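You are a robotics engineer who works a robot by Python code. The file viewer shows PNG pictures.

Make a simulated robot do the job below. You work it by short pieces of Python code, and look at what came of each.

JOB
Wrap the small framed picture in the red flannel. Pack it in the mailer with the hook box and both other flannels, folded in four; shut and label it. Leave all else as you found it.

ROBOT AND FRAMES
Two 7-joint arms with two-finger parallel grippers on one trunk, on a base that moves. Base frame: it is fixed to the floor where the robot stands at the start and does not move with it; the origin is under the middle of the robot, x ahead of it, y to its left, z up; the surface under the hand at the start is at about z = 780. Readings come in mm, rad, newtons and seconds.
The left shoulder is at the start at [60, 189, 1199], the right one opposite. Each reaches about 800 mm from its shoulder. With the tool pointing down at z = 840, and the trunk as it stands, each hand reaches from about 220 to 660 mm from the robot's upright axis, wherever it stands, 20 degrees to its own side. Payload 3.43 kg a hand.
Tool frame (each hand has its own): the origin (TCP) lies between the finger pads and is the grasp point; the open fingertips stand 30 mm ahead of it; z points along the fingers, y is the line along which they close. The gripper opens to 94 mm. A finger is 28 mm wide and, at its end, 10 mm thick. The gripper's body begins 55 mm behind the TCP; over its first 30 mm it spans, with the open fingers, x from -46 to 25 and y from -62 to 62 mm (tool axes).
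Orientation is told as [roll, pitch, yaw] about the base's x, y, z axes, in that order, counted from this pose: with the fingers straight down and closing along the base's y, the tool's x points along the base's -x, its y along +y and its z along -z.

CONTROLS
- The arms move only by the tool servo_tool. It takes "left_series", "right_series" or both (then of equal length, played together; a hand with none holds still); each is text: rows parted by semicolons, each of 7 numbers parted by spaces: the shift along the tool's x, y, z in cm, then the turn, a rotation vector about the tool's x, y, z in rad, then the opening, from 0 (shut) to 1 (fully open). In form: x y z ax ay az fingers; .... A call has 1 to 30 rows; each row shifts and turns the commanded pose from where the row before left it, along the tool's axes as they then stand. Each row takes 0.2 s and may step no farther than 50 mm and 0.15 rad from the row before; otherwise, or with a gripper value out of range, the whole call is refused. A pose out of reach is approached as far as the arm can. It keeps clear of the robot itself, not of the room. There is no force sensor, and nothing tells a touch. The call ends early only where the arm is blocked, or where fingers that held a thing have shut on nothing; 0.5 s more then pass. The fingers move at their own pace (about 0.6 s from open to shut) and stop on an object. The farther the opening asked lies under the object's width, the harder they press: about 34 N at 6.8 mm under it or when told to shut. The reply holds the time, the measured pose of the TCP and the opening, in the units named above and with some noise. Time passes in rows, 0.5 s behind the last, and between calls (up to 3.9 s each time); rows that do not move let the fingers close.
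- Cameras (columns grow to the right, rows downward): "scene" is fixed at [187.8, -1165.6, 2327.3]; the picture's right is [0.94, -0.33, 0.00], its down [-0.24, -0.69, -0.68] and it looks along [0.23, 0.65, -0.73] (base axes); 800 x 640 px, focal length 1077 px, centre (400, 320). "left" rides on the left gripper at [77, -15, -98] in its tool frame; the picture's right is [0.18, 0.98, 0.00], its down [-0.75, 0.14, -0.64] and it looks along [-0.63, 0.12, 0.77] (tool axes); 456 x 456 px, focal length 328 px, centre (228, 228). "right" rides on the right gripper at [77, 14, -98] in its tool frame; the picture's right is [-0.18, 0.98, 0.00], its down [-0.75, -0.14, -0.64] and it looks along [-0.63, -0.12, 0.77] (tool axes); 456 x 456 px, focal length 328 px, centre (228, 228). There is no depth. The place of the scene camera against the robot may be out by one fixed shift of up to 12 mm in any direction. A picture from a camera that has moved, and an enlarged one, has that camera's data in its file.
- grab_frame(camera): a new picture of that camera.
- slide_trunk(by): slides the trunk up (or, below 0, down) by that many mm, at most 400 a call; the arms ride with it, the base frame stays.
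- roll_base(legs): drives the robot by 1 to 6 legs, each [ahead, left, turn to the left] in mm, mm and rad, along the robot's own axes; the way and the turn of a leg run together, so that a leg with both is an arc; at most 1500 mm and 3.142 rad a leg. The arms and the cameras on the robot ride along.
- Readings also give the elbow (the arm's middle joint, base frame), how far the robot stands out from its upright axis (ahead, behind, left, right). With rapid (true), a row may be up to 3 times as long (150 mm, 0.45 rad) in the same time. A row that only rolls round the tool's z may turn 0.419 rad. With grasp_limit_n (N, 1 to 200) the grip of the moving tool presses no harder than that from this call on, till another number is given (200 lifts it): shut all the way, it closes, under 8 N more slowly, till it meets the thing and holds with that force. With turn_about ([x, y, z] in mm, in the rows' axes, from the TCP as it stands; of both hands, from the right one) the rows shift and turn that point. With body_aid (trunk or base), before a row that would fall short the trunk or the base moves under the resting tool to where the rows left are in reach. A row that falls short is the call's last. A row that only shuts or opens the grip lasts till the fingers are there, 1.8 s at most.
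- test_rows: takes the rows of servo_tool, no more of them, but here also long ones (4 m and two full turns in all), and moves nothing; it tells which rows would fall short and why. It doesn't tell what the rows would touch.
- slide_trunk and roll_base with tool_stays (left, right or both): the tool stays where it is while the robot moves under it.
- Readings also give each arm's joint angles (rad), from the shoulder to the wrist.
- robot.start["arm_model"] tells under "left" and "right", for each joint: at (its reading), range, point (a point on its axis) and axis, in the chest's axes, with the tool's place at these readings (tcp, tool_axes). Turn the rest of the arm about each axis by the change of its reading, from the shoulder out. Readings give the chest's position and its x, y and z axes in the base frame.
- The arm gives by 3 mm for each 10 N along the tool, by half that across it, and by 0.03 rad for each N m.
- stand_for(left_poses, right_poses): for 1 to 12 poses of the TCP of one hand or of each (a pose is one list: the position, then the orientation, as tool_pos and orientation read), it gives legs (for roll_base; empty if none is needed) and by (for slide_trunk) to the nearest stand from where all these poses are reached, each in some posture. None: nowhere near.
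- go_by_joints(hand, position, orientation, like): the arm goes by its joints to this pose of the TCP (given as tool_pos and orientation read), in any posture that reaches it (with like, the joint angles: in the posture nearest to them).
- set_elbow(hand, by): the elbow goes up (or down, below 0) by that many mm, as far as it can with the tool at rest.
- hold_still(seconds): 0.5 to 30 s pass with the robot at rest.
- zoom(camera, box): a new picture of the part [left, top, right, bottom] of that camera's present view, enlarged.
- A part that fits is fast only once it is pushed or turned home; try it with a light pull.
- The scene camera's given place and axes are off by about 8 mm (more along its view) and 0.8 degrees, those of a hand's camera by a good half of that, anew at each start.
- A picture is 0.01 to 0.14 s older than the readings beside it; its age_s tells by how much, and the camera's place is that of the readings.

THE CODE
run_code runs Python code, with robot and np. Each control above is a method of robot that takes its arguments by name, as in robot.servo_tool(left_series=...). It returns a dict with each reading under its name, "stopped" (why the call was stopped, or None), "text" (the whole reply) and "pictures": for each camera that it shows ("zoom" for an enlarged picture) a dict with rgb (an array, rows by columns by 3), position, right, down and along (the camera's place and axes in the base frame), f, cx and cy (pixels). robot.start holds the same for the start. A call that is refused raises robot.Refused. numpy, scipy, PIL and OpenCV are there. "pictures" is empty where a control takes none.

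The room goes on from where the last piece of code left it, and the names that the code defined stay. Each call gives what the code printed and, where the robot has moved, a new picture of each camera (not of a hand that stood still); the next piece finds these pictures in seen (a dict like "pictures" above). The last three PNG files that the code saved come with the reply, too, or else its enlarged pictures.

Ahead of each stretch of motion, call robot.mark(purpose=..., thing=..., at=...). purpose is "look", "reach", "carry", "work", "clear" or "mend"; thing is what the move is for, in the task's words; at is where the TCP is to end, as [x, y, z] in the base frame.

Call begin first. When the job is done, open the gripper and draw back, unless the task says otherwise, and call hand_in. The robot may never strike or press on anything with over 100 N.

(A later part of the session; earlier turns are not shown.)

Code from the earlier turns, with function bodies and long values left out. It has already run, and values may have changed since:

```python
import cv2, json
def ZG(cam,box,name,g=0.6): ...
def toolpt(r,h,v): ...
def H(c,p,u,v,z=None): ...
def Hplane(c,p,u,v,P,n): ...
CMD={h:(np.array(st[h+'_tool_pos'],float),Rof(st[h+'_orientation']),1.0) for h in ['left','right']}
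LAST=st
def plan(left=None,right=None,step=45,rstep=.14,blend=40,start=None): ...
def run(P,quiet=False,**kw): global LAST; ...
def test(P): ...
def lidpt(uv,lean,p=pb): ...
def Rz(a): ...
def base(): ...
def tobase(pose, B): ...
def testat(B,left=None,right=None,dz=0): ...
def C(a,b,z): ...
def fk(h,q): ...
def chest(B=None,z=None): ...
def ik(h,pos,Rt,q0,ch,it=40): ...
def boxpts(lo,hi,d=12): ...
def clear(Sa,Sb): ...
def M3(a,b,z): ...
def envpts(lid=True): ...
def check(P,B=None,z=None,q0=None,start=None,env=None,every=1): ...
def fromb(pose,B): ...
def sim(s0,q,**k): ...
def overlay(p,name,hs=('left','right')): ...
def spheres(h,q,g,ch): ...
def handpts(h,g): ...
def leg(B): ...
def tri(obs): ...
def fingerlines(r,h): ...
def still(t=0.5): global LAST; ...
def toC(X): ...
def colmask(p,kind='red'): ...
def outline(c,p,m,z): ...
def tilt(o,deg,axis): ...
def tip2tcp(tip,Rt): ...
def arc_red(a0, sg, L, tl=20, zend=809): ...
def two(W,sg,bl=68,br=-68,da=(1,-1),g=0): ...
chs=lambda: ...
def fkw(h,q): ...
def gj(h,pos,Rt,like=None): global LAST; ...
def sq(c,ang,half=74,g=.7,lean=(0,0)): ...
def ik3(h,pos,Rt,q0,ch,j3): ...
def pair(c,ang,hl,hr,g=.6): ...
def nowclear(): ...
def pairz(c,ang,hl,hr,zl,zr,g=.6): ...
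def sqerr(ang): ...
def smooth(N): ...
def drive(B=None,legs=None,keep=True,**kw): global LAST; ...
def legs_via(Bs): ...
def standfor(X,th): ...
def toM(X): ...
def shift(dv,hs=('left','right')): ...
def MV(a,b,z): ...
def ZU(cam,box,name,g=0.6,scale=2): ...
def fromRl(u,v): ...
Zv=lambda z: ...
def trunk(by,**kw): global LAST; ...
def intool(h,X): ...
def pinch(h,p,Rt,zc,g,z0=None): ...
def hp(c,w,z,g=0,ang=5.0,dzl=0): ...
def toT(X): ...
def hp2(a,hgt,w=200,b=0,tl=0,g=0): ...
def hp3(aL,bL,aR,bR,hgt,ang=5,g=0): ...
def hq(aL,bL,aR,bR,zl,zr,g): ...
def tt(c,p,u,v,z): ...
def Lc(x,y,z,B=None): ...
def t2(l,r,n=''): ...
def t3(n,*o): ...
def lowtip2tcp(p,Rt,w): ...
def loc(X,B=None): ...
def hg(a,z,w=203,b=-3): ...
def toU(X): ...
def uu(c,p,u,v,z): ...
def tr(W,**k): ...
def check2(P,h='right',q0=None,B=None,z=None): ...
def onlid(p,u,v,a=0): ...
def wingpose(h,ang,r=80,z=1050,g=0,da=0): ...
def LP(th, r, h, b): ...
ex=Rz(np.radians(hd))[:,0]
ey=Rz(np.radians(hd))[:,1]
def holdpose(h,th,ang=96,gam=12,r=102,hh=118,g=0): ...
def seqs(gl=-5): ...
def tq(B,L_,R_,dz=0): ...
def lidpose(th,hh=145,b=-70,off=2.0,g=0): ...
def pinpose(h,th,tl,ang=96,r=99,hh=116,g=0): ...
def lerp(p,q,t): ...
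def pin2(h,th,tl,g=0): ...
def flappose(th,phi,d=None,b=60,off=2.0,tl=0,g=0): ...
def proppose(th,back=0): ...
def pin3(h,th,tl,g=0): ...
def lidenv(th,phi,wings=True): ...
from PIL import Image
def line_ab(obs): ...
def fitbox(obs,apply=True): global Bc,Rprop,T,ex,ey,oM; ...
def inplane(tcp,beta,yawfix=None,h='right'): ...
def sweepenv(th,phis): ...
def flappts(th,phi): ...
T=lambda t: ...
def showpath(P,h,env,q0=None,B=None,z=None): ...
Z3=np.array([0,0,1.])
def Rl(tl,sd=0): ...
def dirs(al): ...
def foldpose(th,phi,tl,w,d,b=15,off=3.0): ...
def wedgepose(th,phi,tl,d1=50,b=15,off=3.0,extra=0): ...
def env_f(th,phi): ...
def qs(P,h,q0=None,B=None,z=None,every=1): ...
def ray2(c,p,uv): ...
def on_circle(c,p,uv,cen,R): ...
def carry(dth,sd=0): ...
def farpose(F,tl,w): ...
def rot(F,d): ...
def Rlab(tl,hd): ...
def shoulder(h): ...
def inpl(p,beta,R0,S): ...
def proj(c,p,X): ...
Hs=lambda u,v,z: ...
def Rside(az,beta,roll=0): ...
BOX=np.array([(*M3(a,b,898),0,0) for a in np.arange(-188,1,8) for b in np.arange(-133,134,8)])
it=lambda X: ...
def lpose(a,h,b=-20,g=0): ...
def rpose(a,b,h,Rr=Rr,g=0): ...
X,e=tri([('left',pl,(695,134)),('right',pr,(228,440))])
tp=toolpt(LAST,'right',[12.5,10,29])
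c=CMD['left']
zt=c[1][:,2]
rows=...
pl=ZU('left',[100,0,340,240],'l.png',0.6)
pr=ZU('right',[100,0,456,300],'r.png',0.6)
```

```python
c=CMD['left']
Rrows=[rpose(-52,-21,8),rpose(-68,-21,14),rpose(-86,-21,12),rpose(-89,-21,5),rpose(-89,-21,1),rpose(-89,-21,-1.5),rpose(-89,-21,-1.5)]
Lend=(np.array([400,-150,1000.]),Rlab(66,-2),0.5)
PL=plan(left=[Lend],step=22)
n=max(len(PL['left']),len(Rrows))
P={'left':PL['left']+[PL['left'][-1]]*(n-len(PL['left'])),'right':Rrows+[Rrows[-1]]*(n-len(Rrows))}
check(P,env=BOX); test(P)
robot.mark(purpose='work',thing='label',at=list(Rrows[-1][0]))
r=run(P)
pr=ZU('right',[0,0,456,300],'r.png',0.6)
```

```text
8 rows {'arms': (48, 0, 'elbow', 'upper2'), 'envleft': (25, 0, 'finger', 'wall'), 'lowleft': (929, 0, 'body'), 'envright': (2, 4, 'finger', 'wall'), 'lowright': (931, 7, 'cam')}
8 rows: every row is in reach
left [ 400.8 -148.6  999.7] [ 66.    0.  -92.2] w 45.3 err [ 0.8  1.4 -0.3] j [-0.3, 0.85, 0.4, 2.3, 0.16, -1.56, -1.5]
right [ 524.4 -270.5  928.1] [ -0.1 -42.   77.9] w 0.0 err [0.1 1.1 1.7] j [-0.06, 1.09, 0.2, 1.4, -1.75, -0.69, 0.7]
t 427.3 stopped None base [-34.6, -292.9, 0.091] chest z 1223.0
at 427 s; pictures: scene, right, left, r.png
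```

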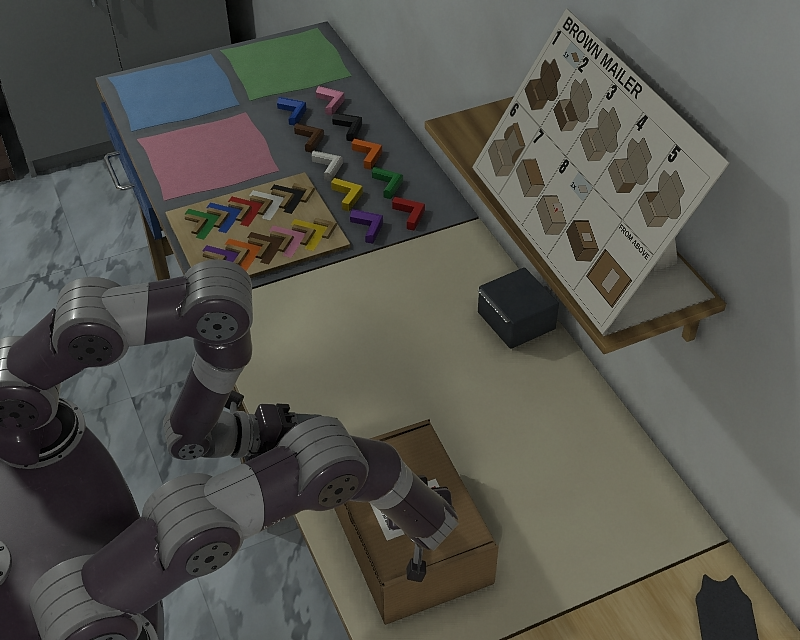

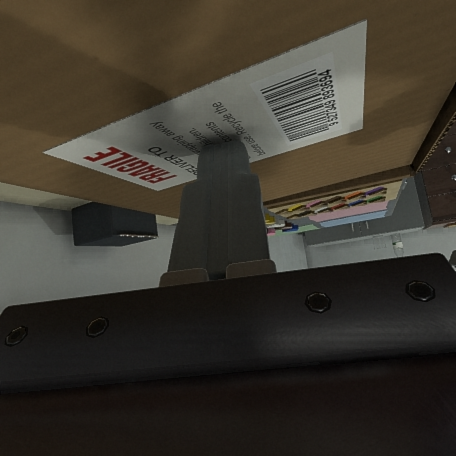

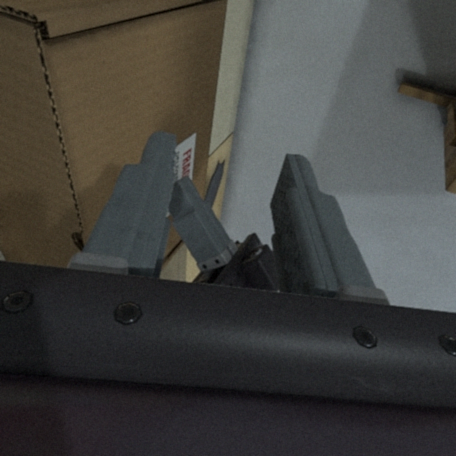

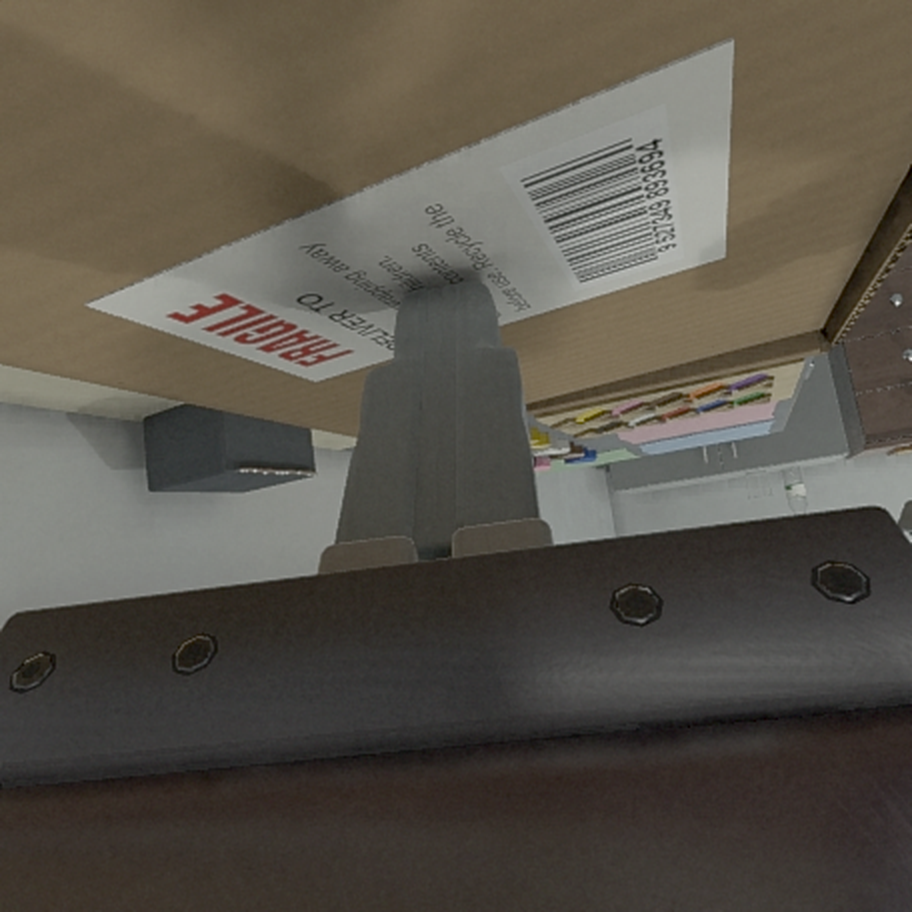

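```python
pa2=ZG('scene',[360,530,510,630],'s2.png',0.6)
pl=ZU('left',[0,0,240,260],'l.png',0.6)
pr2=ZU('right',[240,60,456,240],'r.png',0.6)
```

```text
at 427 s; pictures: s2.png, l.png, r.png
```

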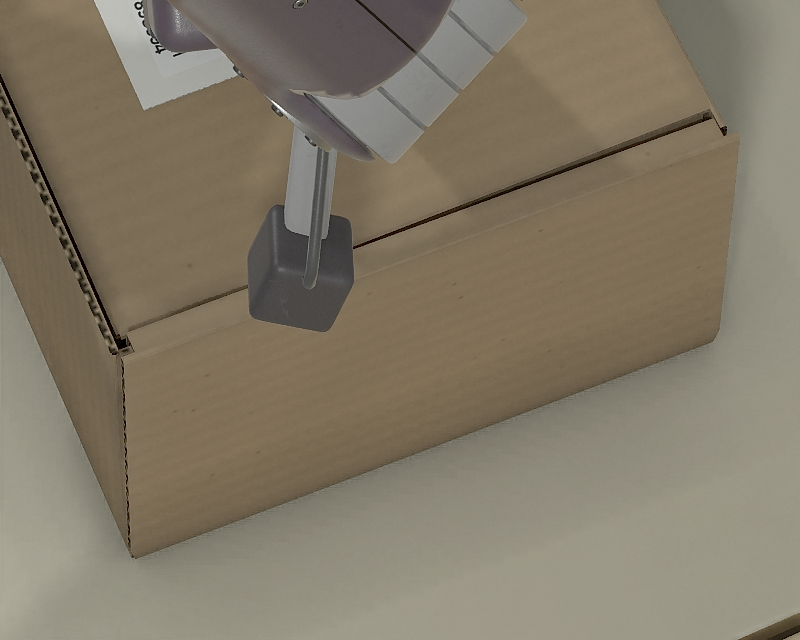

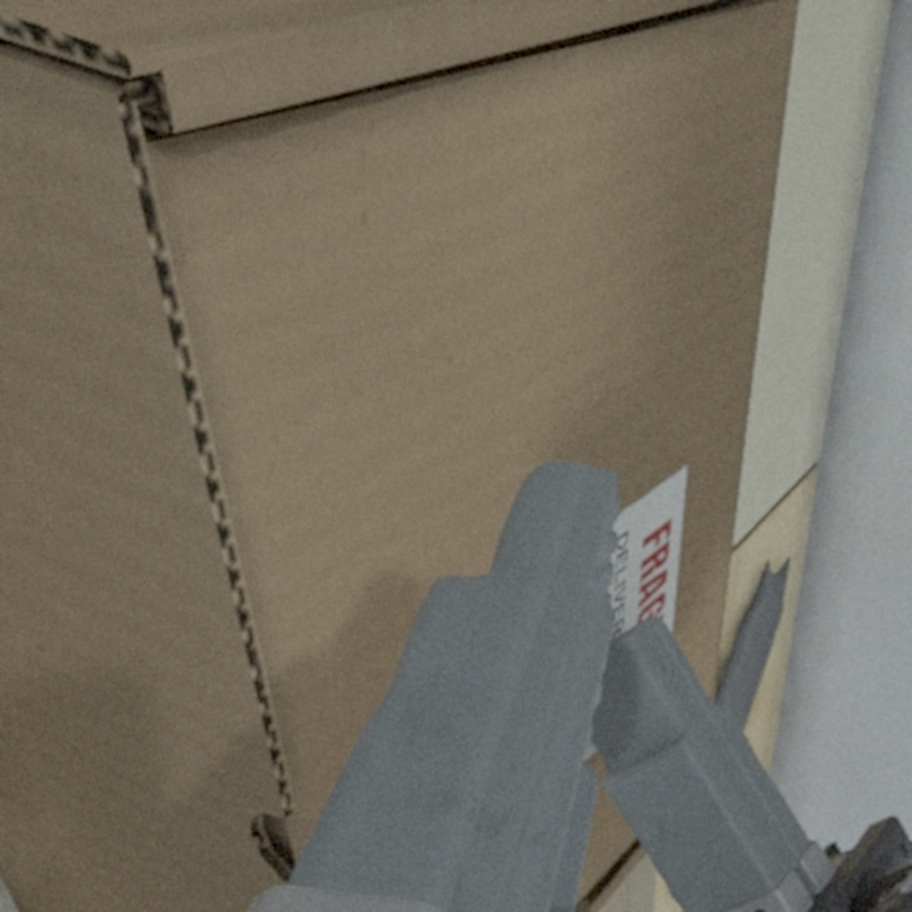

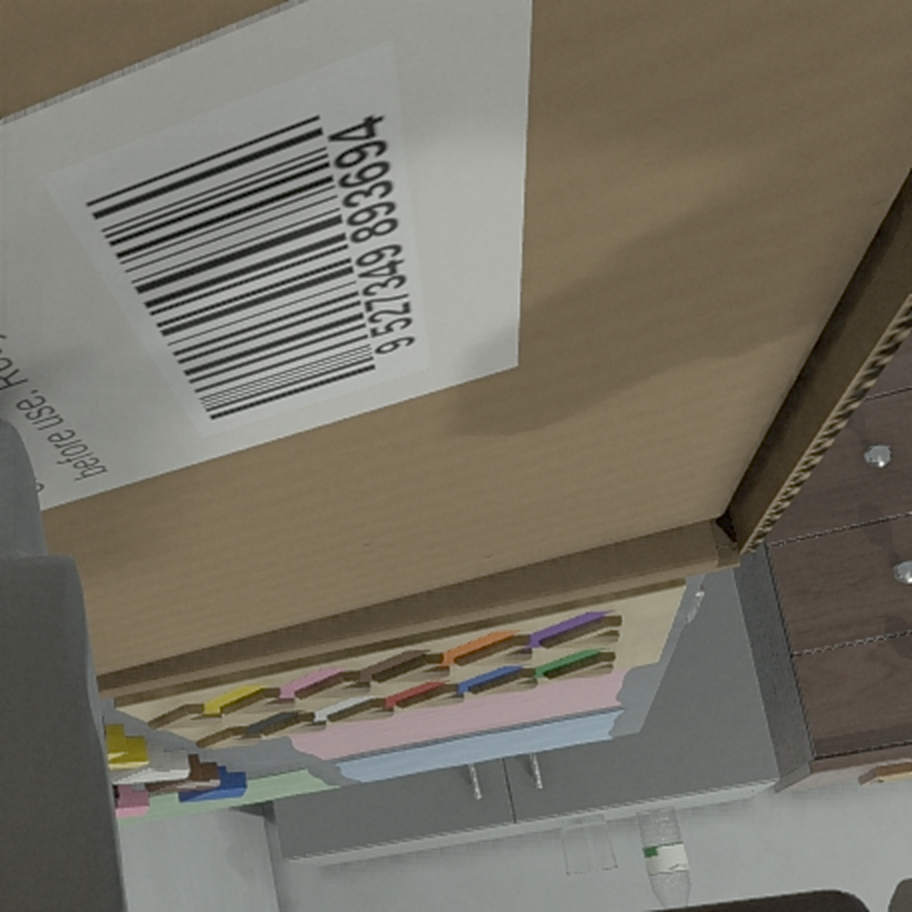

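```python
r=run({'right':[rpose(-89,-21,-3)]})
pa3=ZG('scene',[360,530,510,630],'s2.png',0.6)
def shiftpx(p1,p2,box):
    a=cv2.cvtColor(p1['rgb'],cv2.COLOR_RGB2GRAY).astype(np.float32); b=cv2.cvtColor(p2['rgb'],cv2.COLOR_RGB2GRAY).astype(np.float32)
    x0,y0,x1,y1=box; m=cv2.matchTemplate(b[y0-20:y1+20,x0-20:x1+20],a[y0:y1,x0:x1],cv2.TM_CCOEFF_NORMED); _,v,_,l=cv2.minMaxLoc(m); return l[0]-20,l[1]-20,round(v,2)
print(shiftpx(pa2,pa3,(125,80,175,120)),shiftpx(pa2,pa3,(175,250,205,280)))
```

```text
right [ 524.4 -270.6  928.1] [ -0.2 -42.1  78. ] w 0.0 err [0.1 1.  3.2] j [-0.06, 1.09, 0.2, 1.4, -1.75, -0.69, 0.7]
t 427.7 stopped None base [-34.6, -292.9, 0.091] chest z 1223.1
(0, 0, 1.0) (0, 0, 0.85)
at 428 s; pictures: scene, s2.png
```

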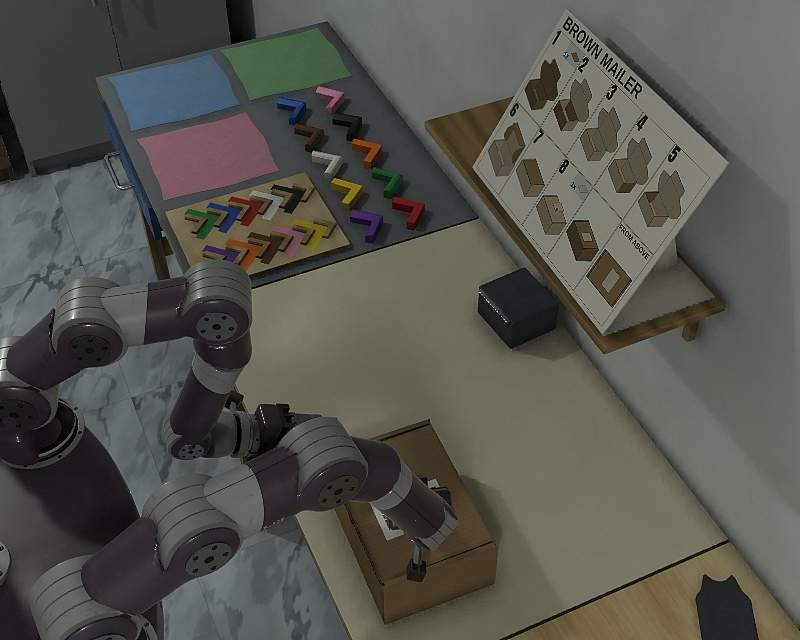

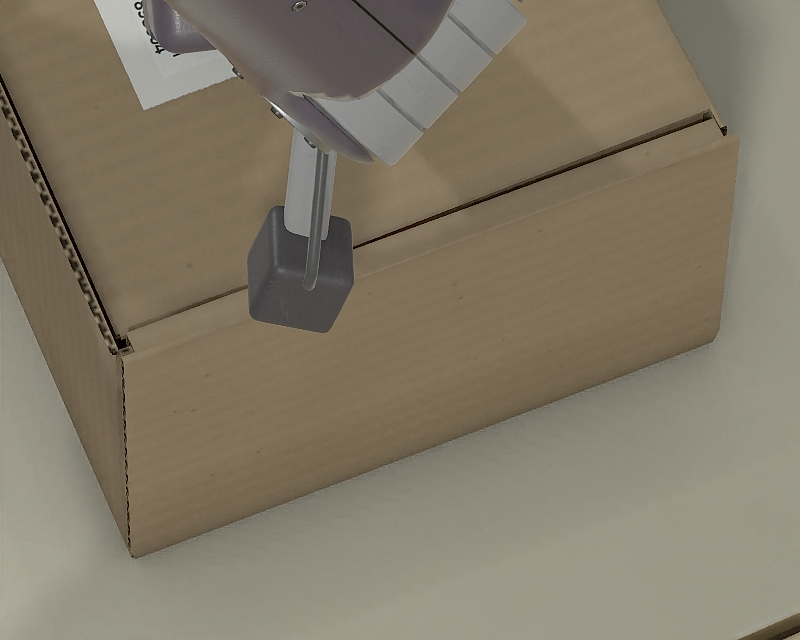

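```python
Rrows=[rpose(-90,-21,7),rpose(-106,-21,13),rpose(-123,-21,11),rpose(-127,-21,4),rpose(-127,-21,-1),rpose(-127,-21,-4),rpose(-127,-21,-4)]
check({'right':Rrows},env=BOX)
robot.mark(purpose='work',thing='label',at=list(Rrows[-1][0]))
r=run({'right':Rrows})
pr=ZU('right',[0,0,456,300],'r.png',0.6)
```

```text
7 rows {'arms': (116, 3, 'finger', 'body'), 'envright': (2, 3, 'finger', 'wall'), 'lowright': (928, 5, 'cam')}
right [ 485.9 -272.1  925.9] [ -0.1 -41.9  77.9] w 0.0 err [-0.5  1.3  2. ] j [-0.07, 0.98, 0.3, 1.52, -1.59, -0.67, 0.51]
t 429.1 stopped None base [-34.6, -292.9, 0.091] chest z 1223.1
at 429 s; pictures: scene, right, r.png
```

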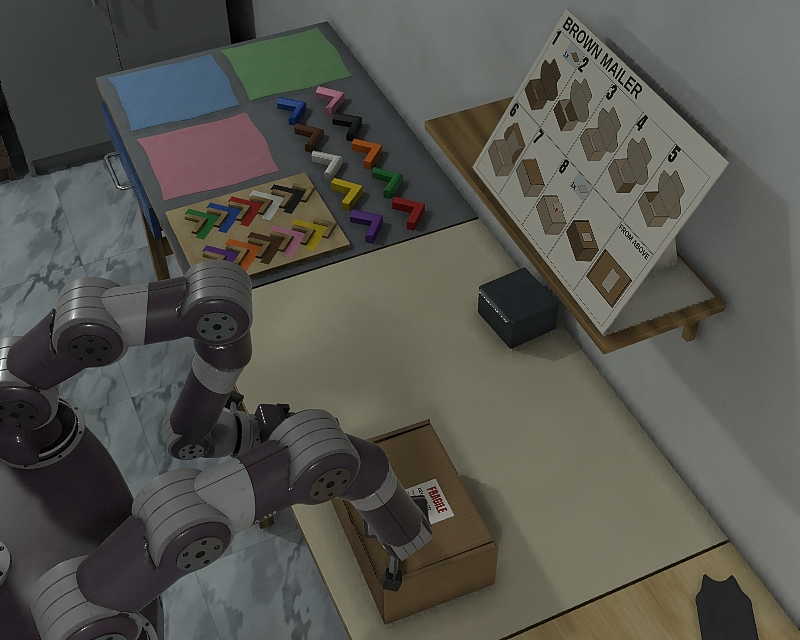

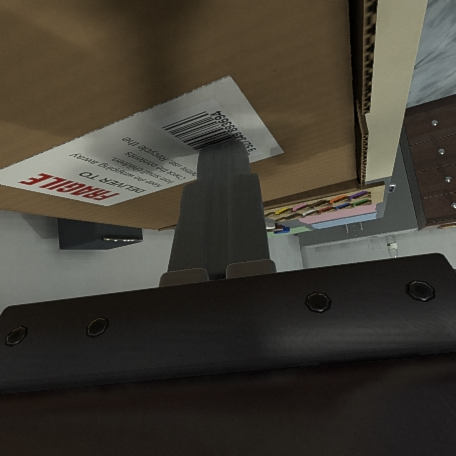

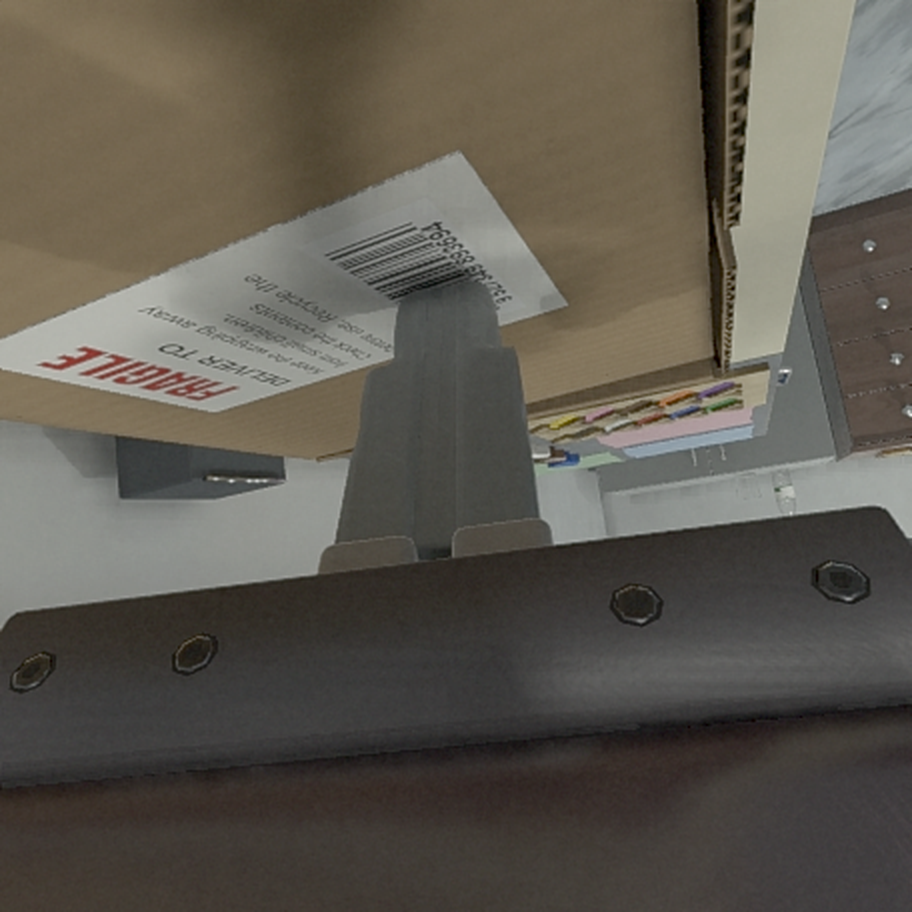

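```python
robot.mark(purpose='clear',thing='label',at=list(M3(-190,-200,1010)))
r=run(plan(right=[rpose(-125,-24,12),rpose(-112,-60,32,g=0.15)],blend=12,step=25))
pr=ZU('right',[60,0,400,260],'r.png',0.6)
pa3=ZG('scene',[360,530,510,630],'s2.png',0.6)
print(shiftpx(pa2,pa3,(125,80,175,120)),shiftpx(pa2,pa3,(175,250,205,280)))
```

```text
right [ 502.9 -310.5  960.3] [ -0.1 -41.9  77.8] w 13.9 err [-0.3  1.1  0.4] j [0.02, 0.93, 0.24, 1.56, -1.77, -0.71, 0.63]
t 430.5 stopped None base [-34.6, -292.9, 0.091] chest z 1223.0
(10, 5, 0.76) (0, 0, 0.84)
at 431 s; pictures: scene, right, r.png, s2.png
```

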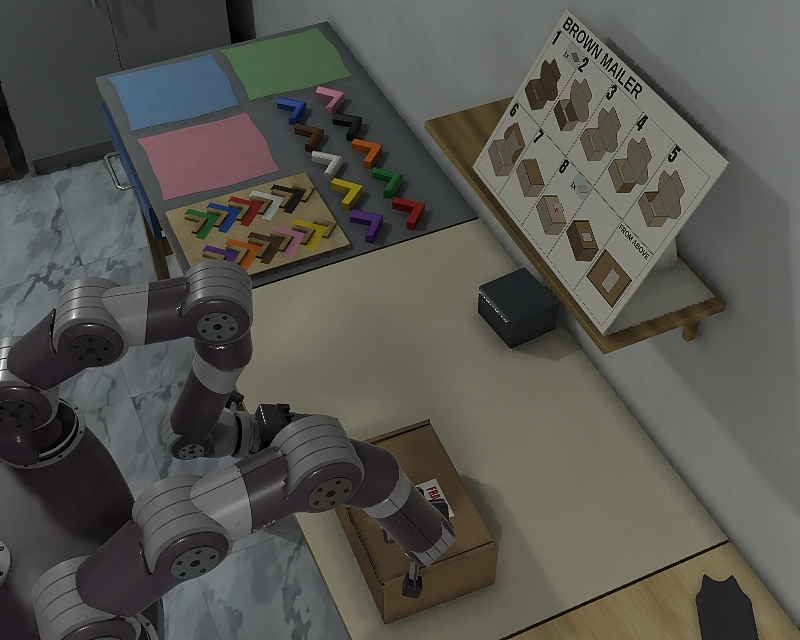

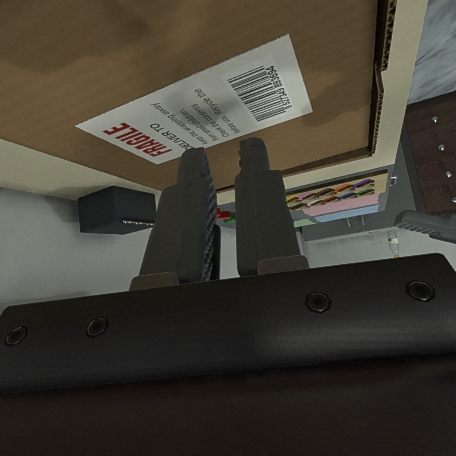

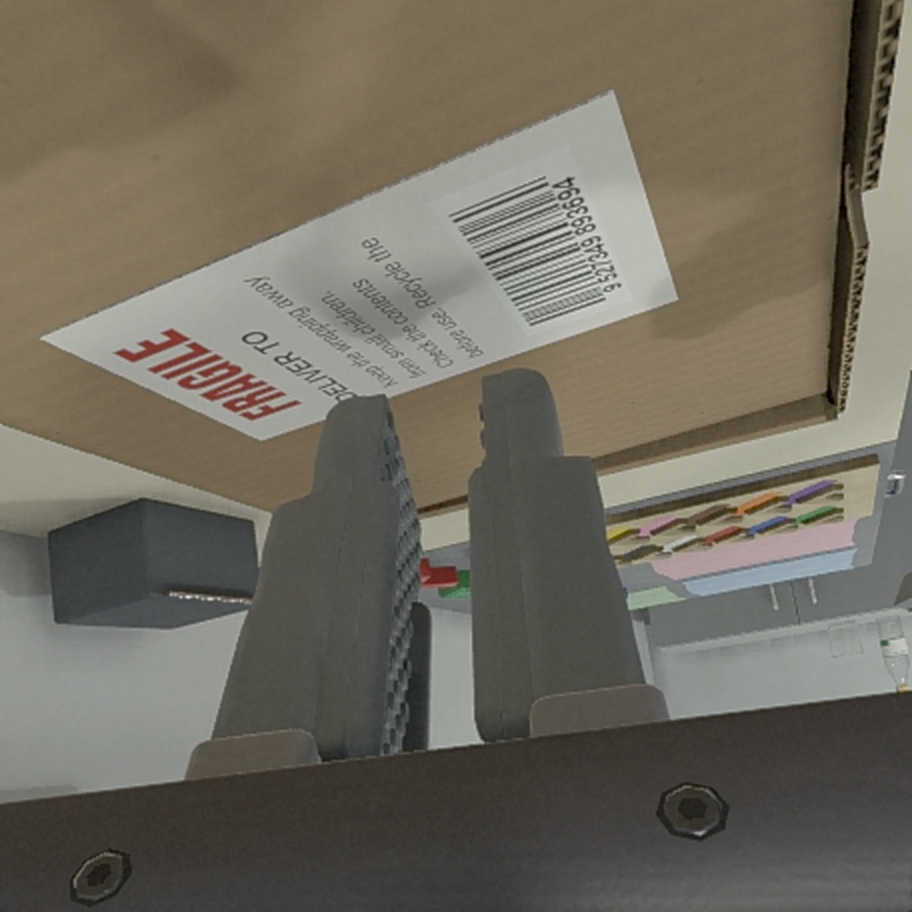

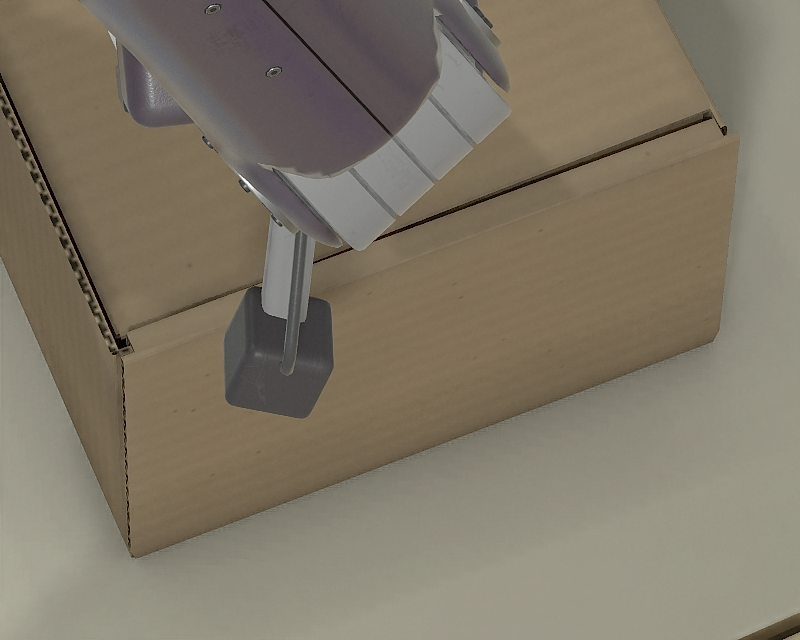

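```python
Rend=(np.array([385,-490,1045.]),Rside(20,52),1.0); Lend=(np.array([385,-105,1050.]),Rlab(62,0),1.0)
P=plan(left=[Lend],right=[(M3(-150,-150,1010),Rside(55,46),0.6),Rend],blend=40,step=40)
check(P,env=BOX); test(P)
robot.mark(purpose='clear',thing='mailer',at=list(Rend[0]))
r=run(P)
pa=ZG('scene',[300,410,520,630],'s1.png',0.7)
ps_=ZG('scene',[440,480,800,640],'s2.png',0.7)
```

```text
9 rows {'arms': (148, 0, 'finger', 'finger'), 'envleft': (62, 0, 'finger', 'wall'), 'lowleft': (984, 0, 'body'), 'envright': (39, 0, 'finger', 'wall'), 'lowright': (972, 0, 'cam')}
9 rows: every row is in reach
left [ 385.8 -104.4 1049.3] [ 62.   -0.1 -90. ] w 94.0 err [ 0.8  0.6 -0.7] j [-0.12, 0.56, 0.41, 2.46, 0.02, -1.37, -1.56]
right [ 384.3 -489.  1044.7] [  0.2 -51.9  20. ] w 94.0 err [-0.7  1.  -0.3] j [0.45, 0.26, 0.65, 2.32, -0.68, -0.97, -0.06]
t 432.7 stopped None base [-34.6, -292.9, 0.091] chest z 1219.1
at 433 s; pictures: scene, right, left, s1.png, s2.png
```

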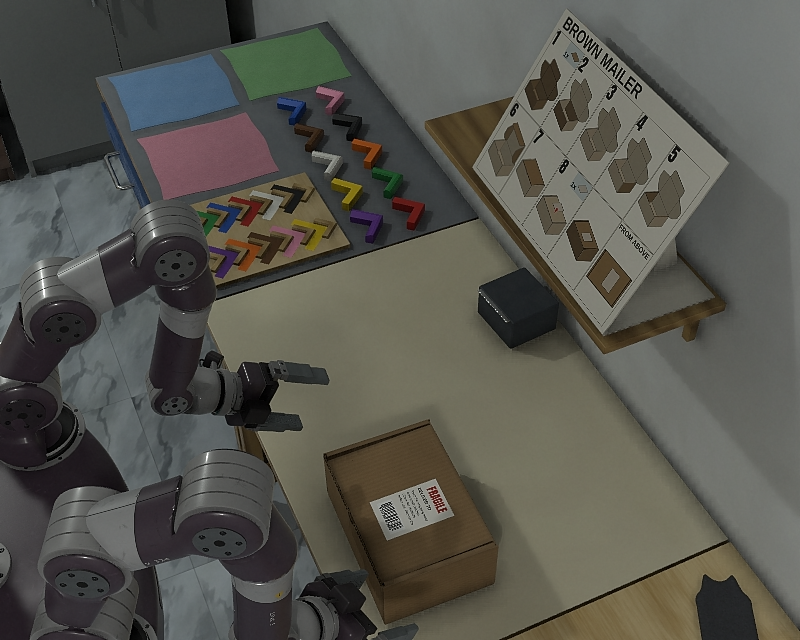

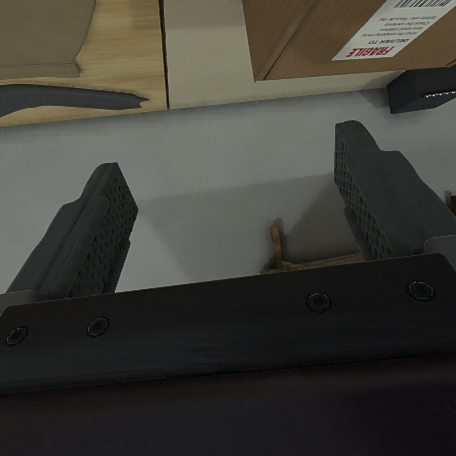

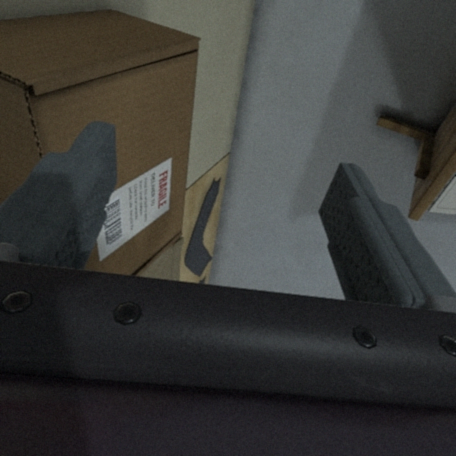

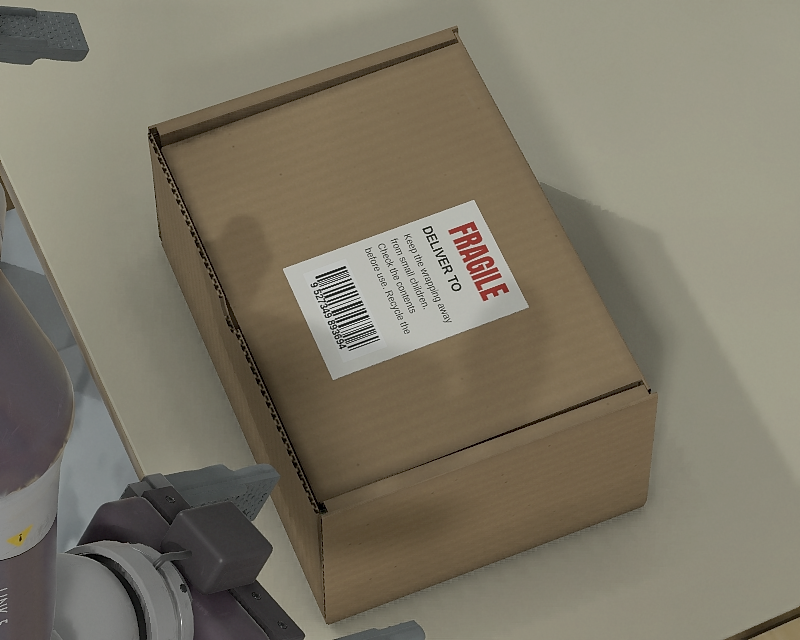

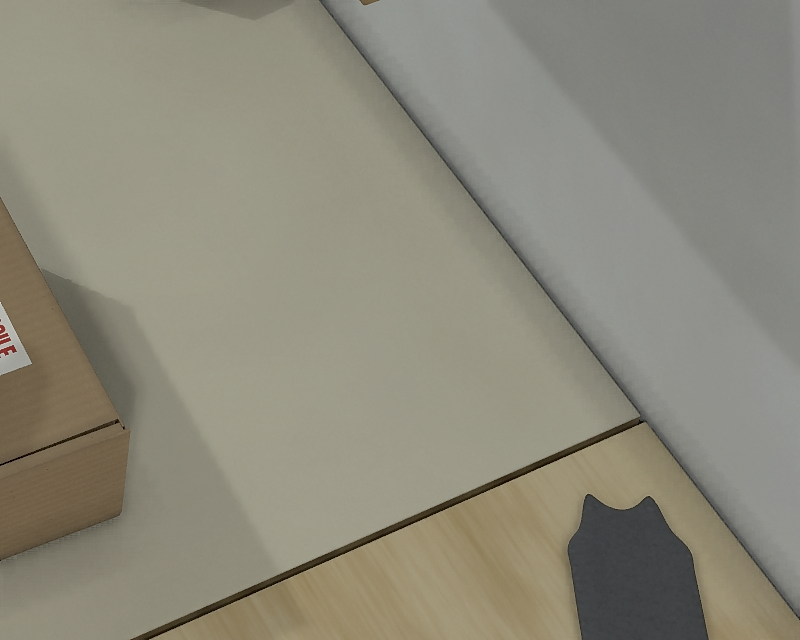

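```python
C4=np.array([toM(H('scene',pa,*uv,z)) for uv,z in [((283,268),894),((333,380),894),((529,308),897.5),((474,200),897.5)]]); print(C4.round(1),C4.mean(0).round(1))
s0=robot.start['pictures']['scene']; s1=robot.grab_frame(camera='scene')['pictures']['scene']
Image.fromarray(np.hstack([s0['rgb'],s1['rgb']])).save('cmp.png')
d=np.abs(cv2.GaussianBlur(s0['rgb'],(0,0),1).astype(int)-cv2.GaussianBlur(s1['rgb'],(0,0),1).astype(int)).sum(2)
Image.fromarray(np.clip(d*3,0,255).astype(np.uint8)).save('diff.png')
```

```text
[[-152.5   18.8  894. ]
 [-153.6  -57.7  894. ]
 [ -39.6  -58.5  897.5]
 [ -38.7   17.9  897.5]] [-96.1 -19.9 895.8]
at 433 s; pictures: cmp.png, diff.png
```

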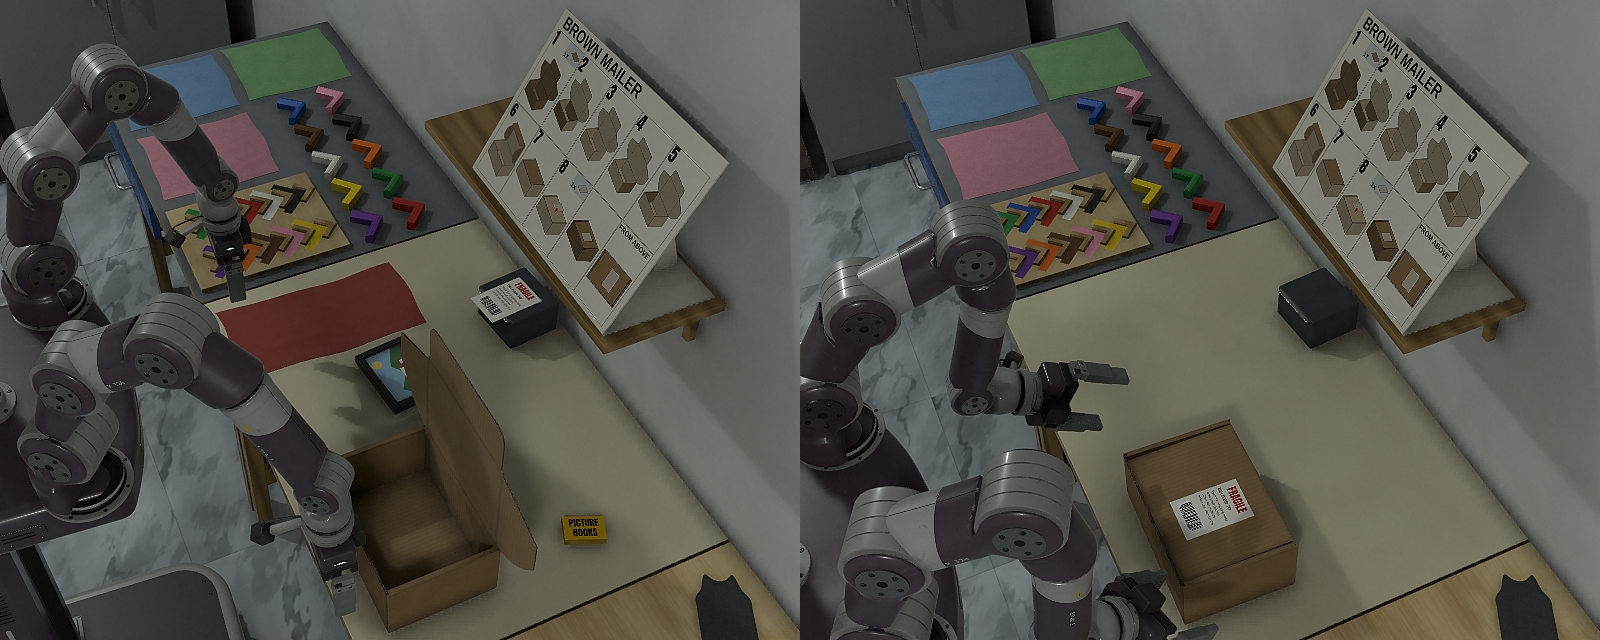

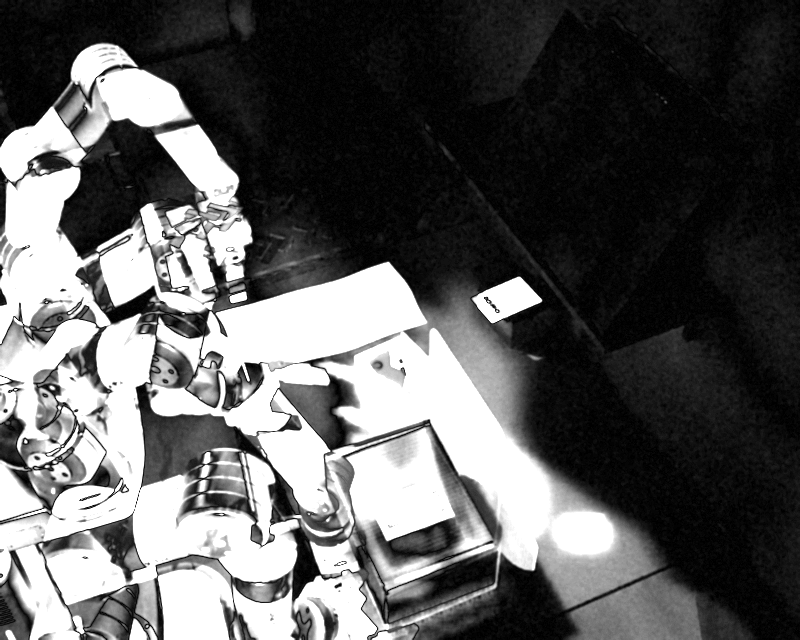

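Request:
hand_in()

```text
Handed in.
```

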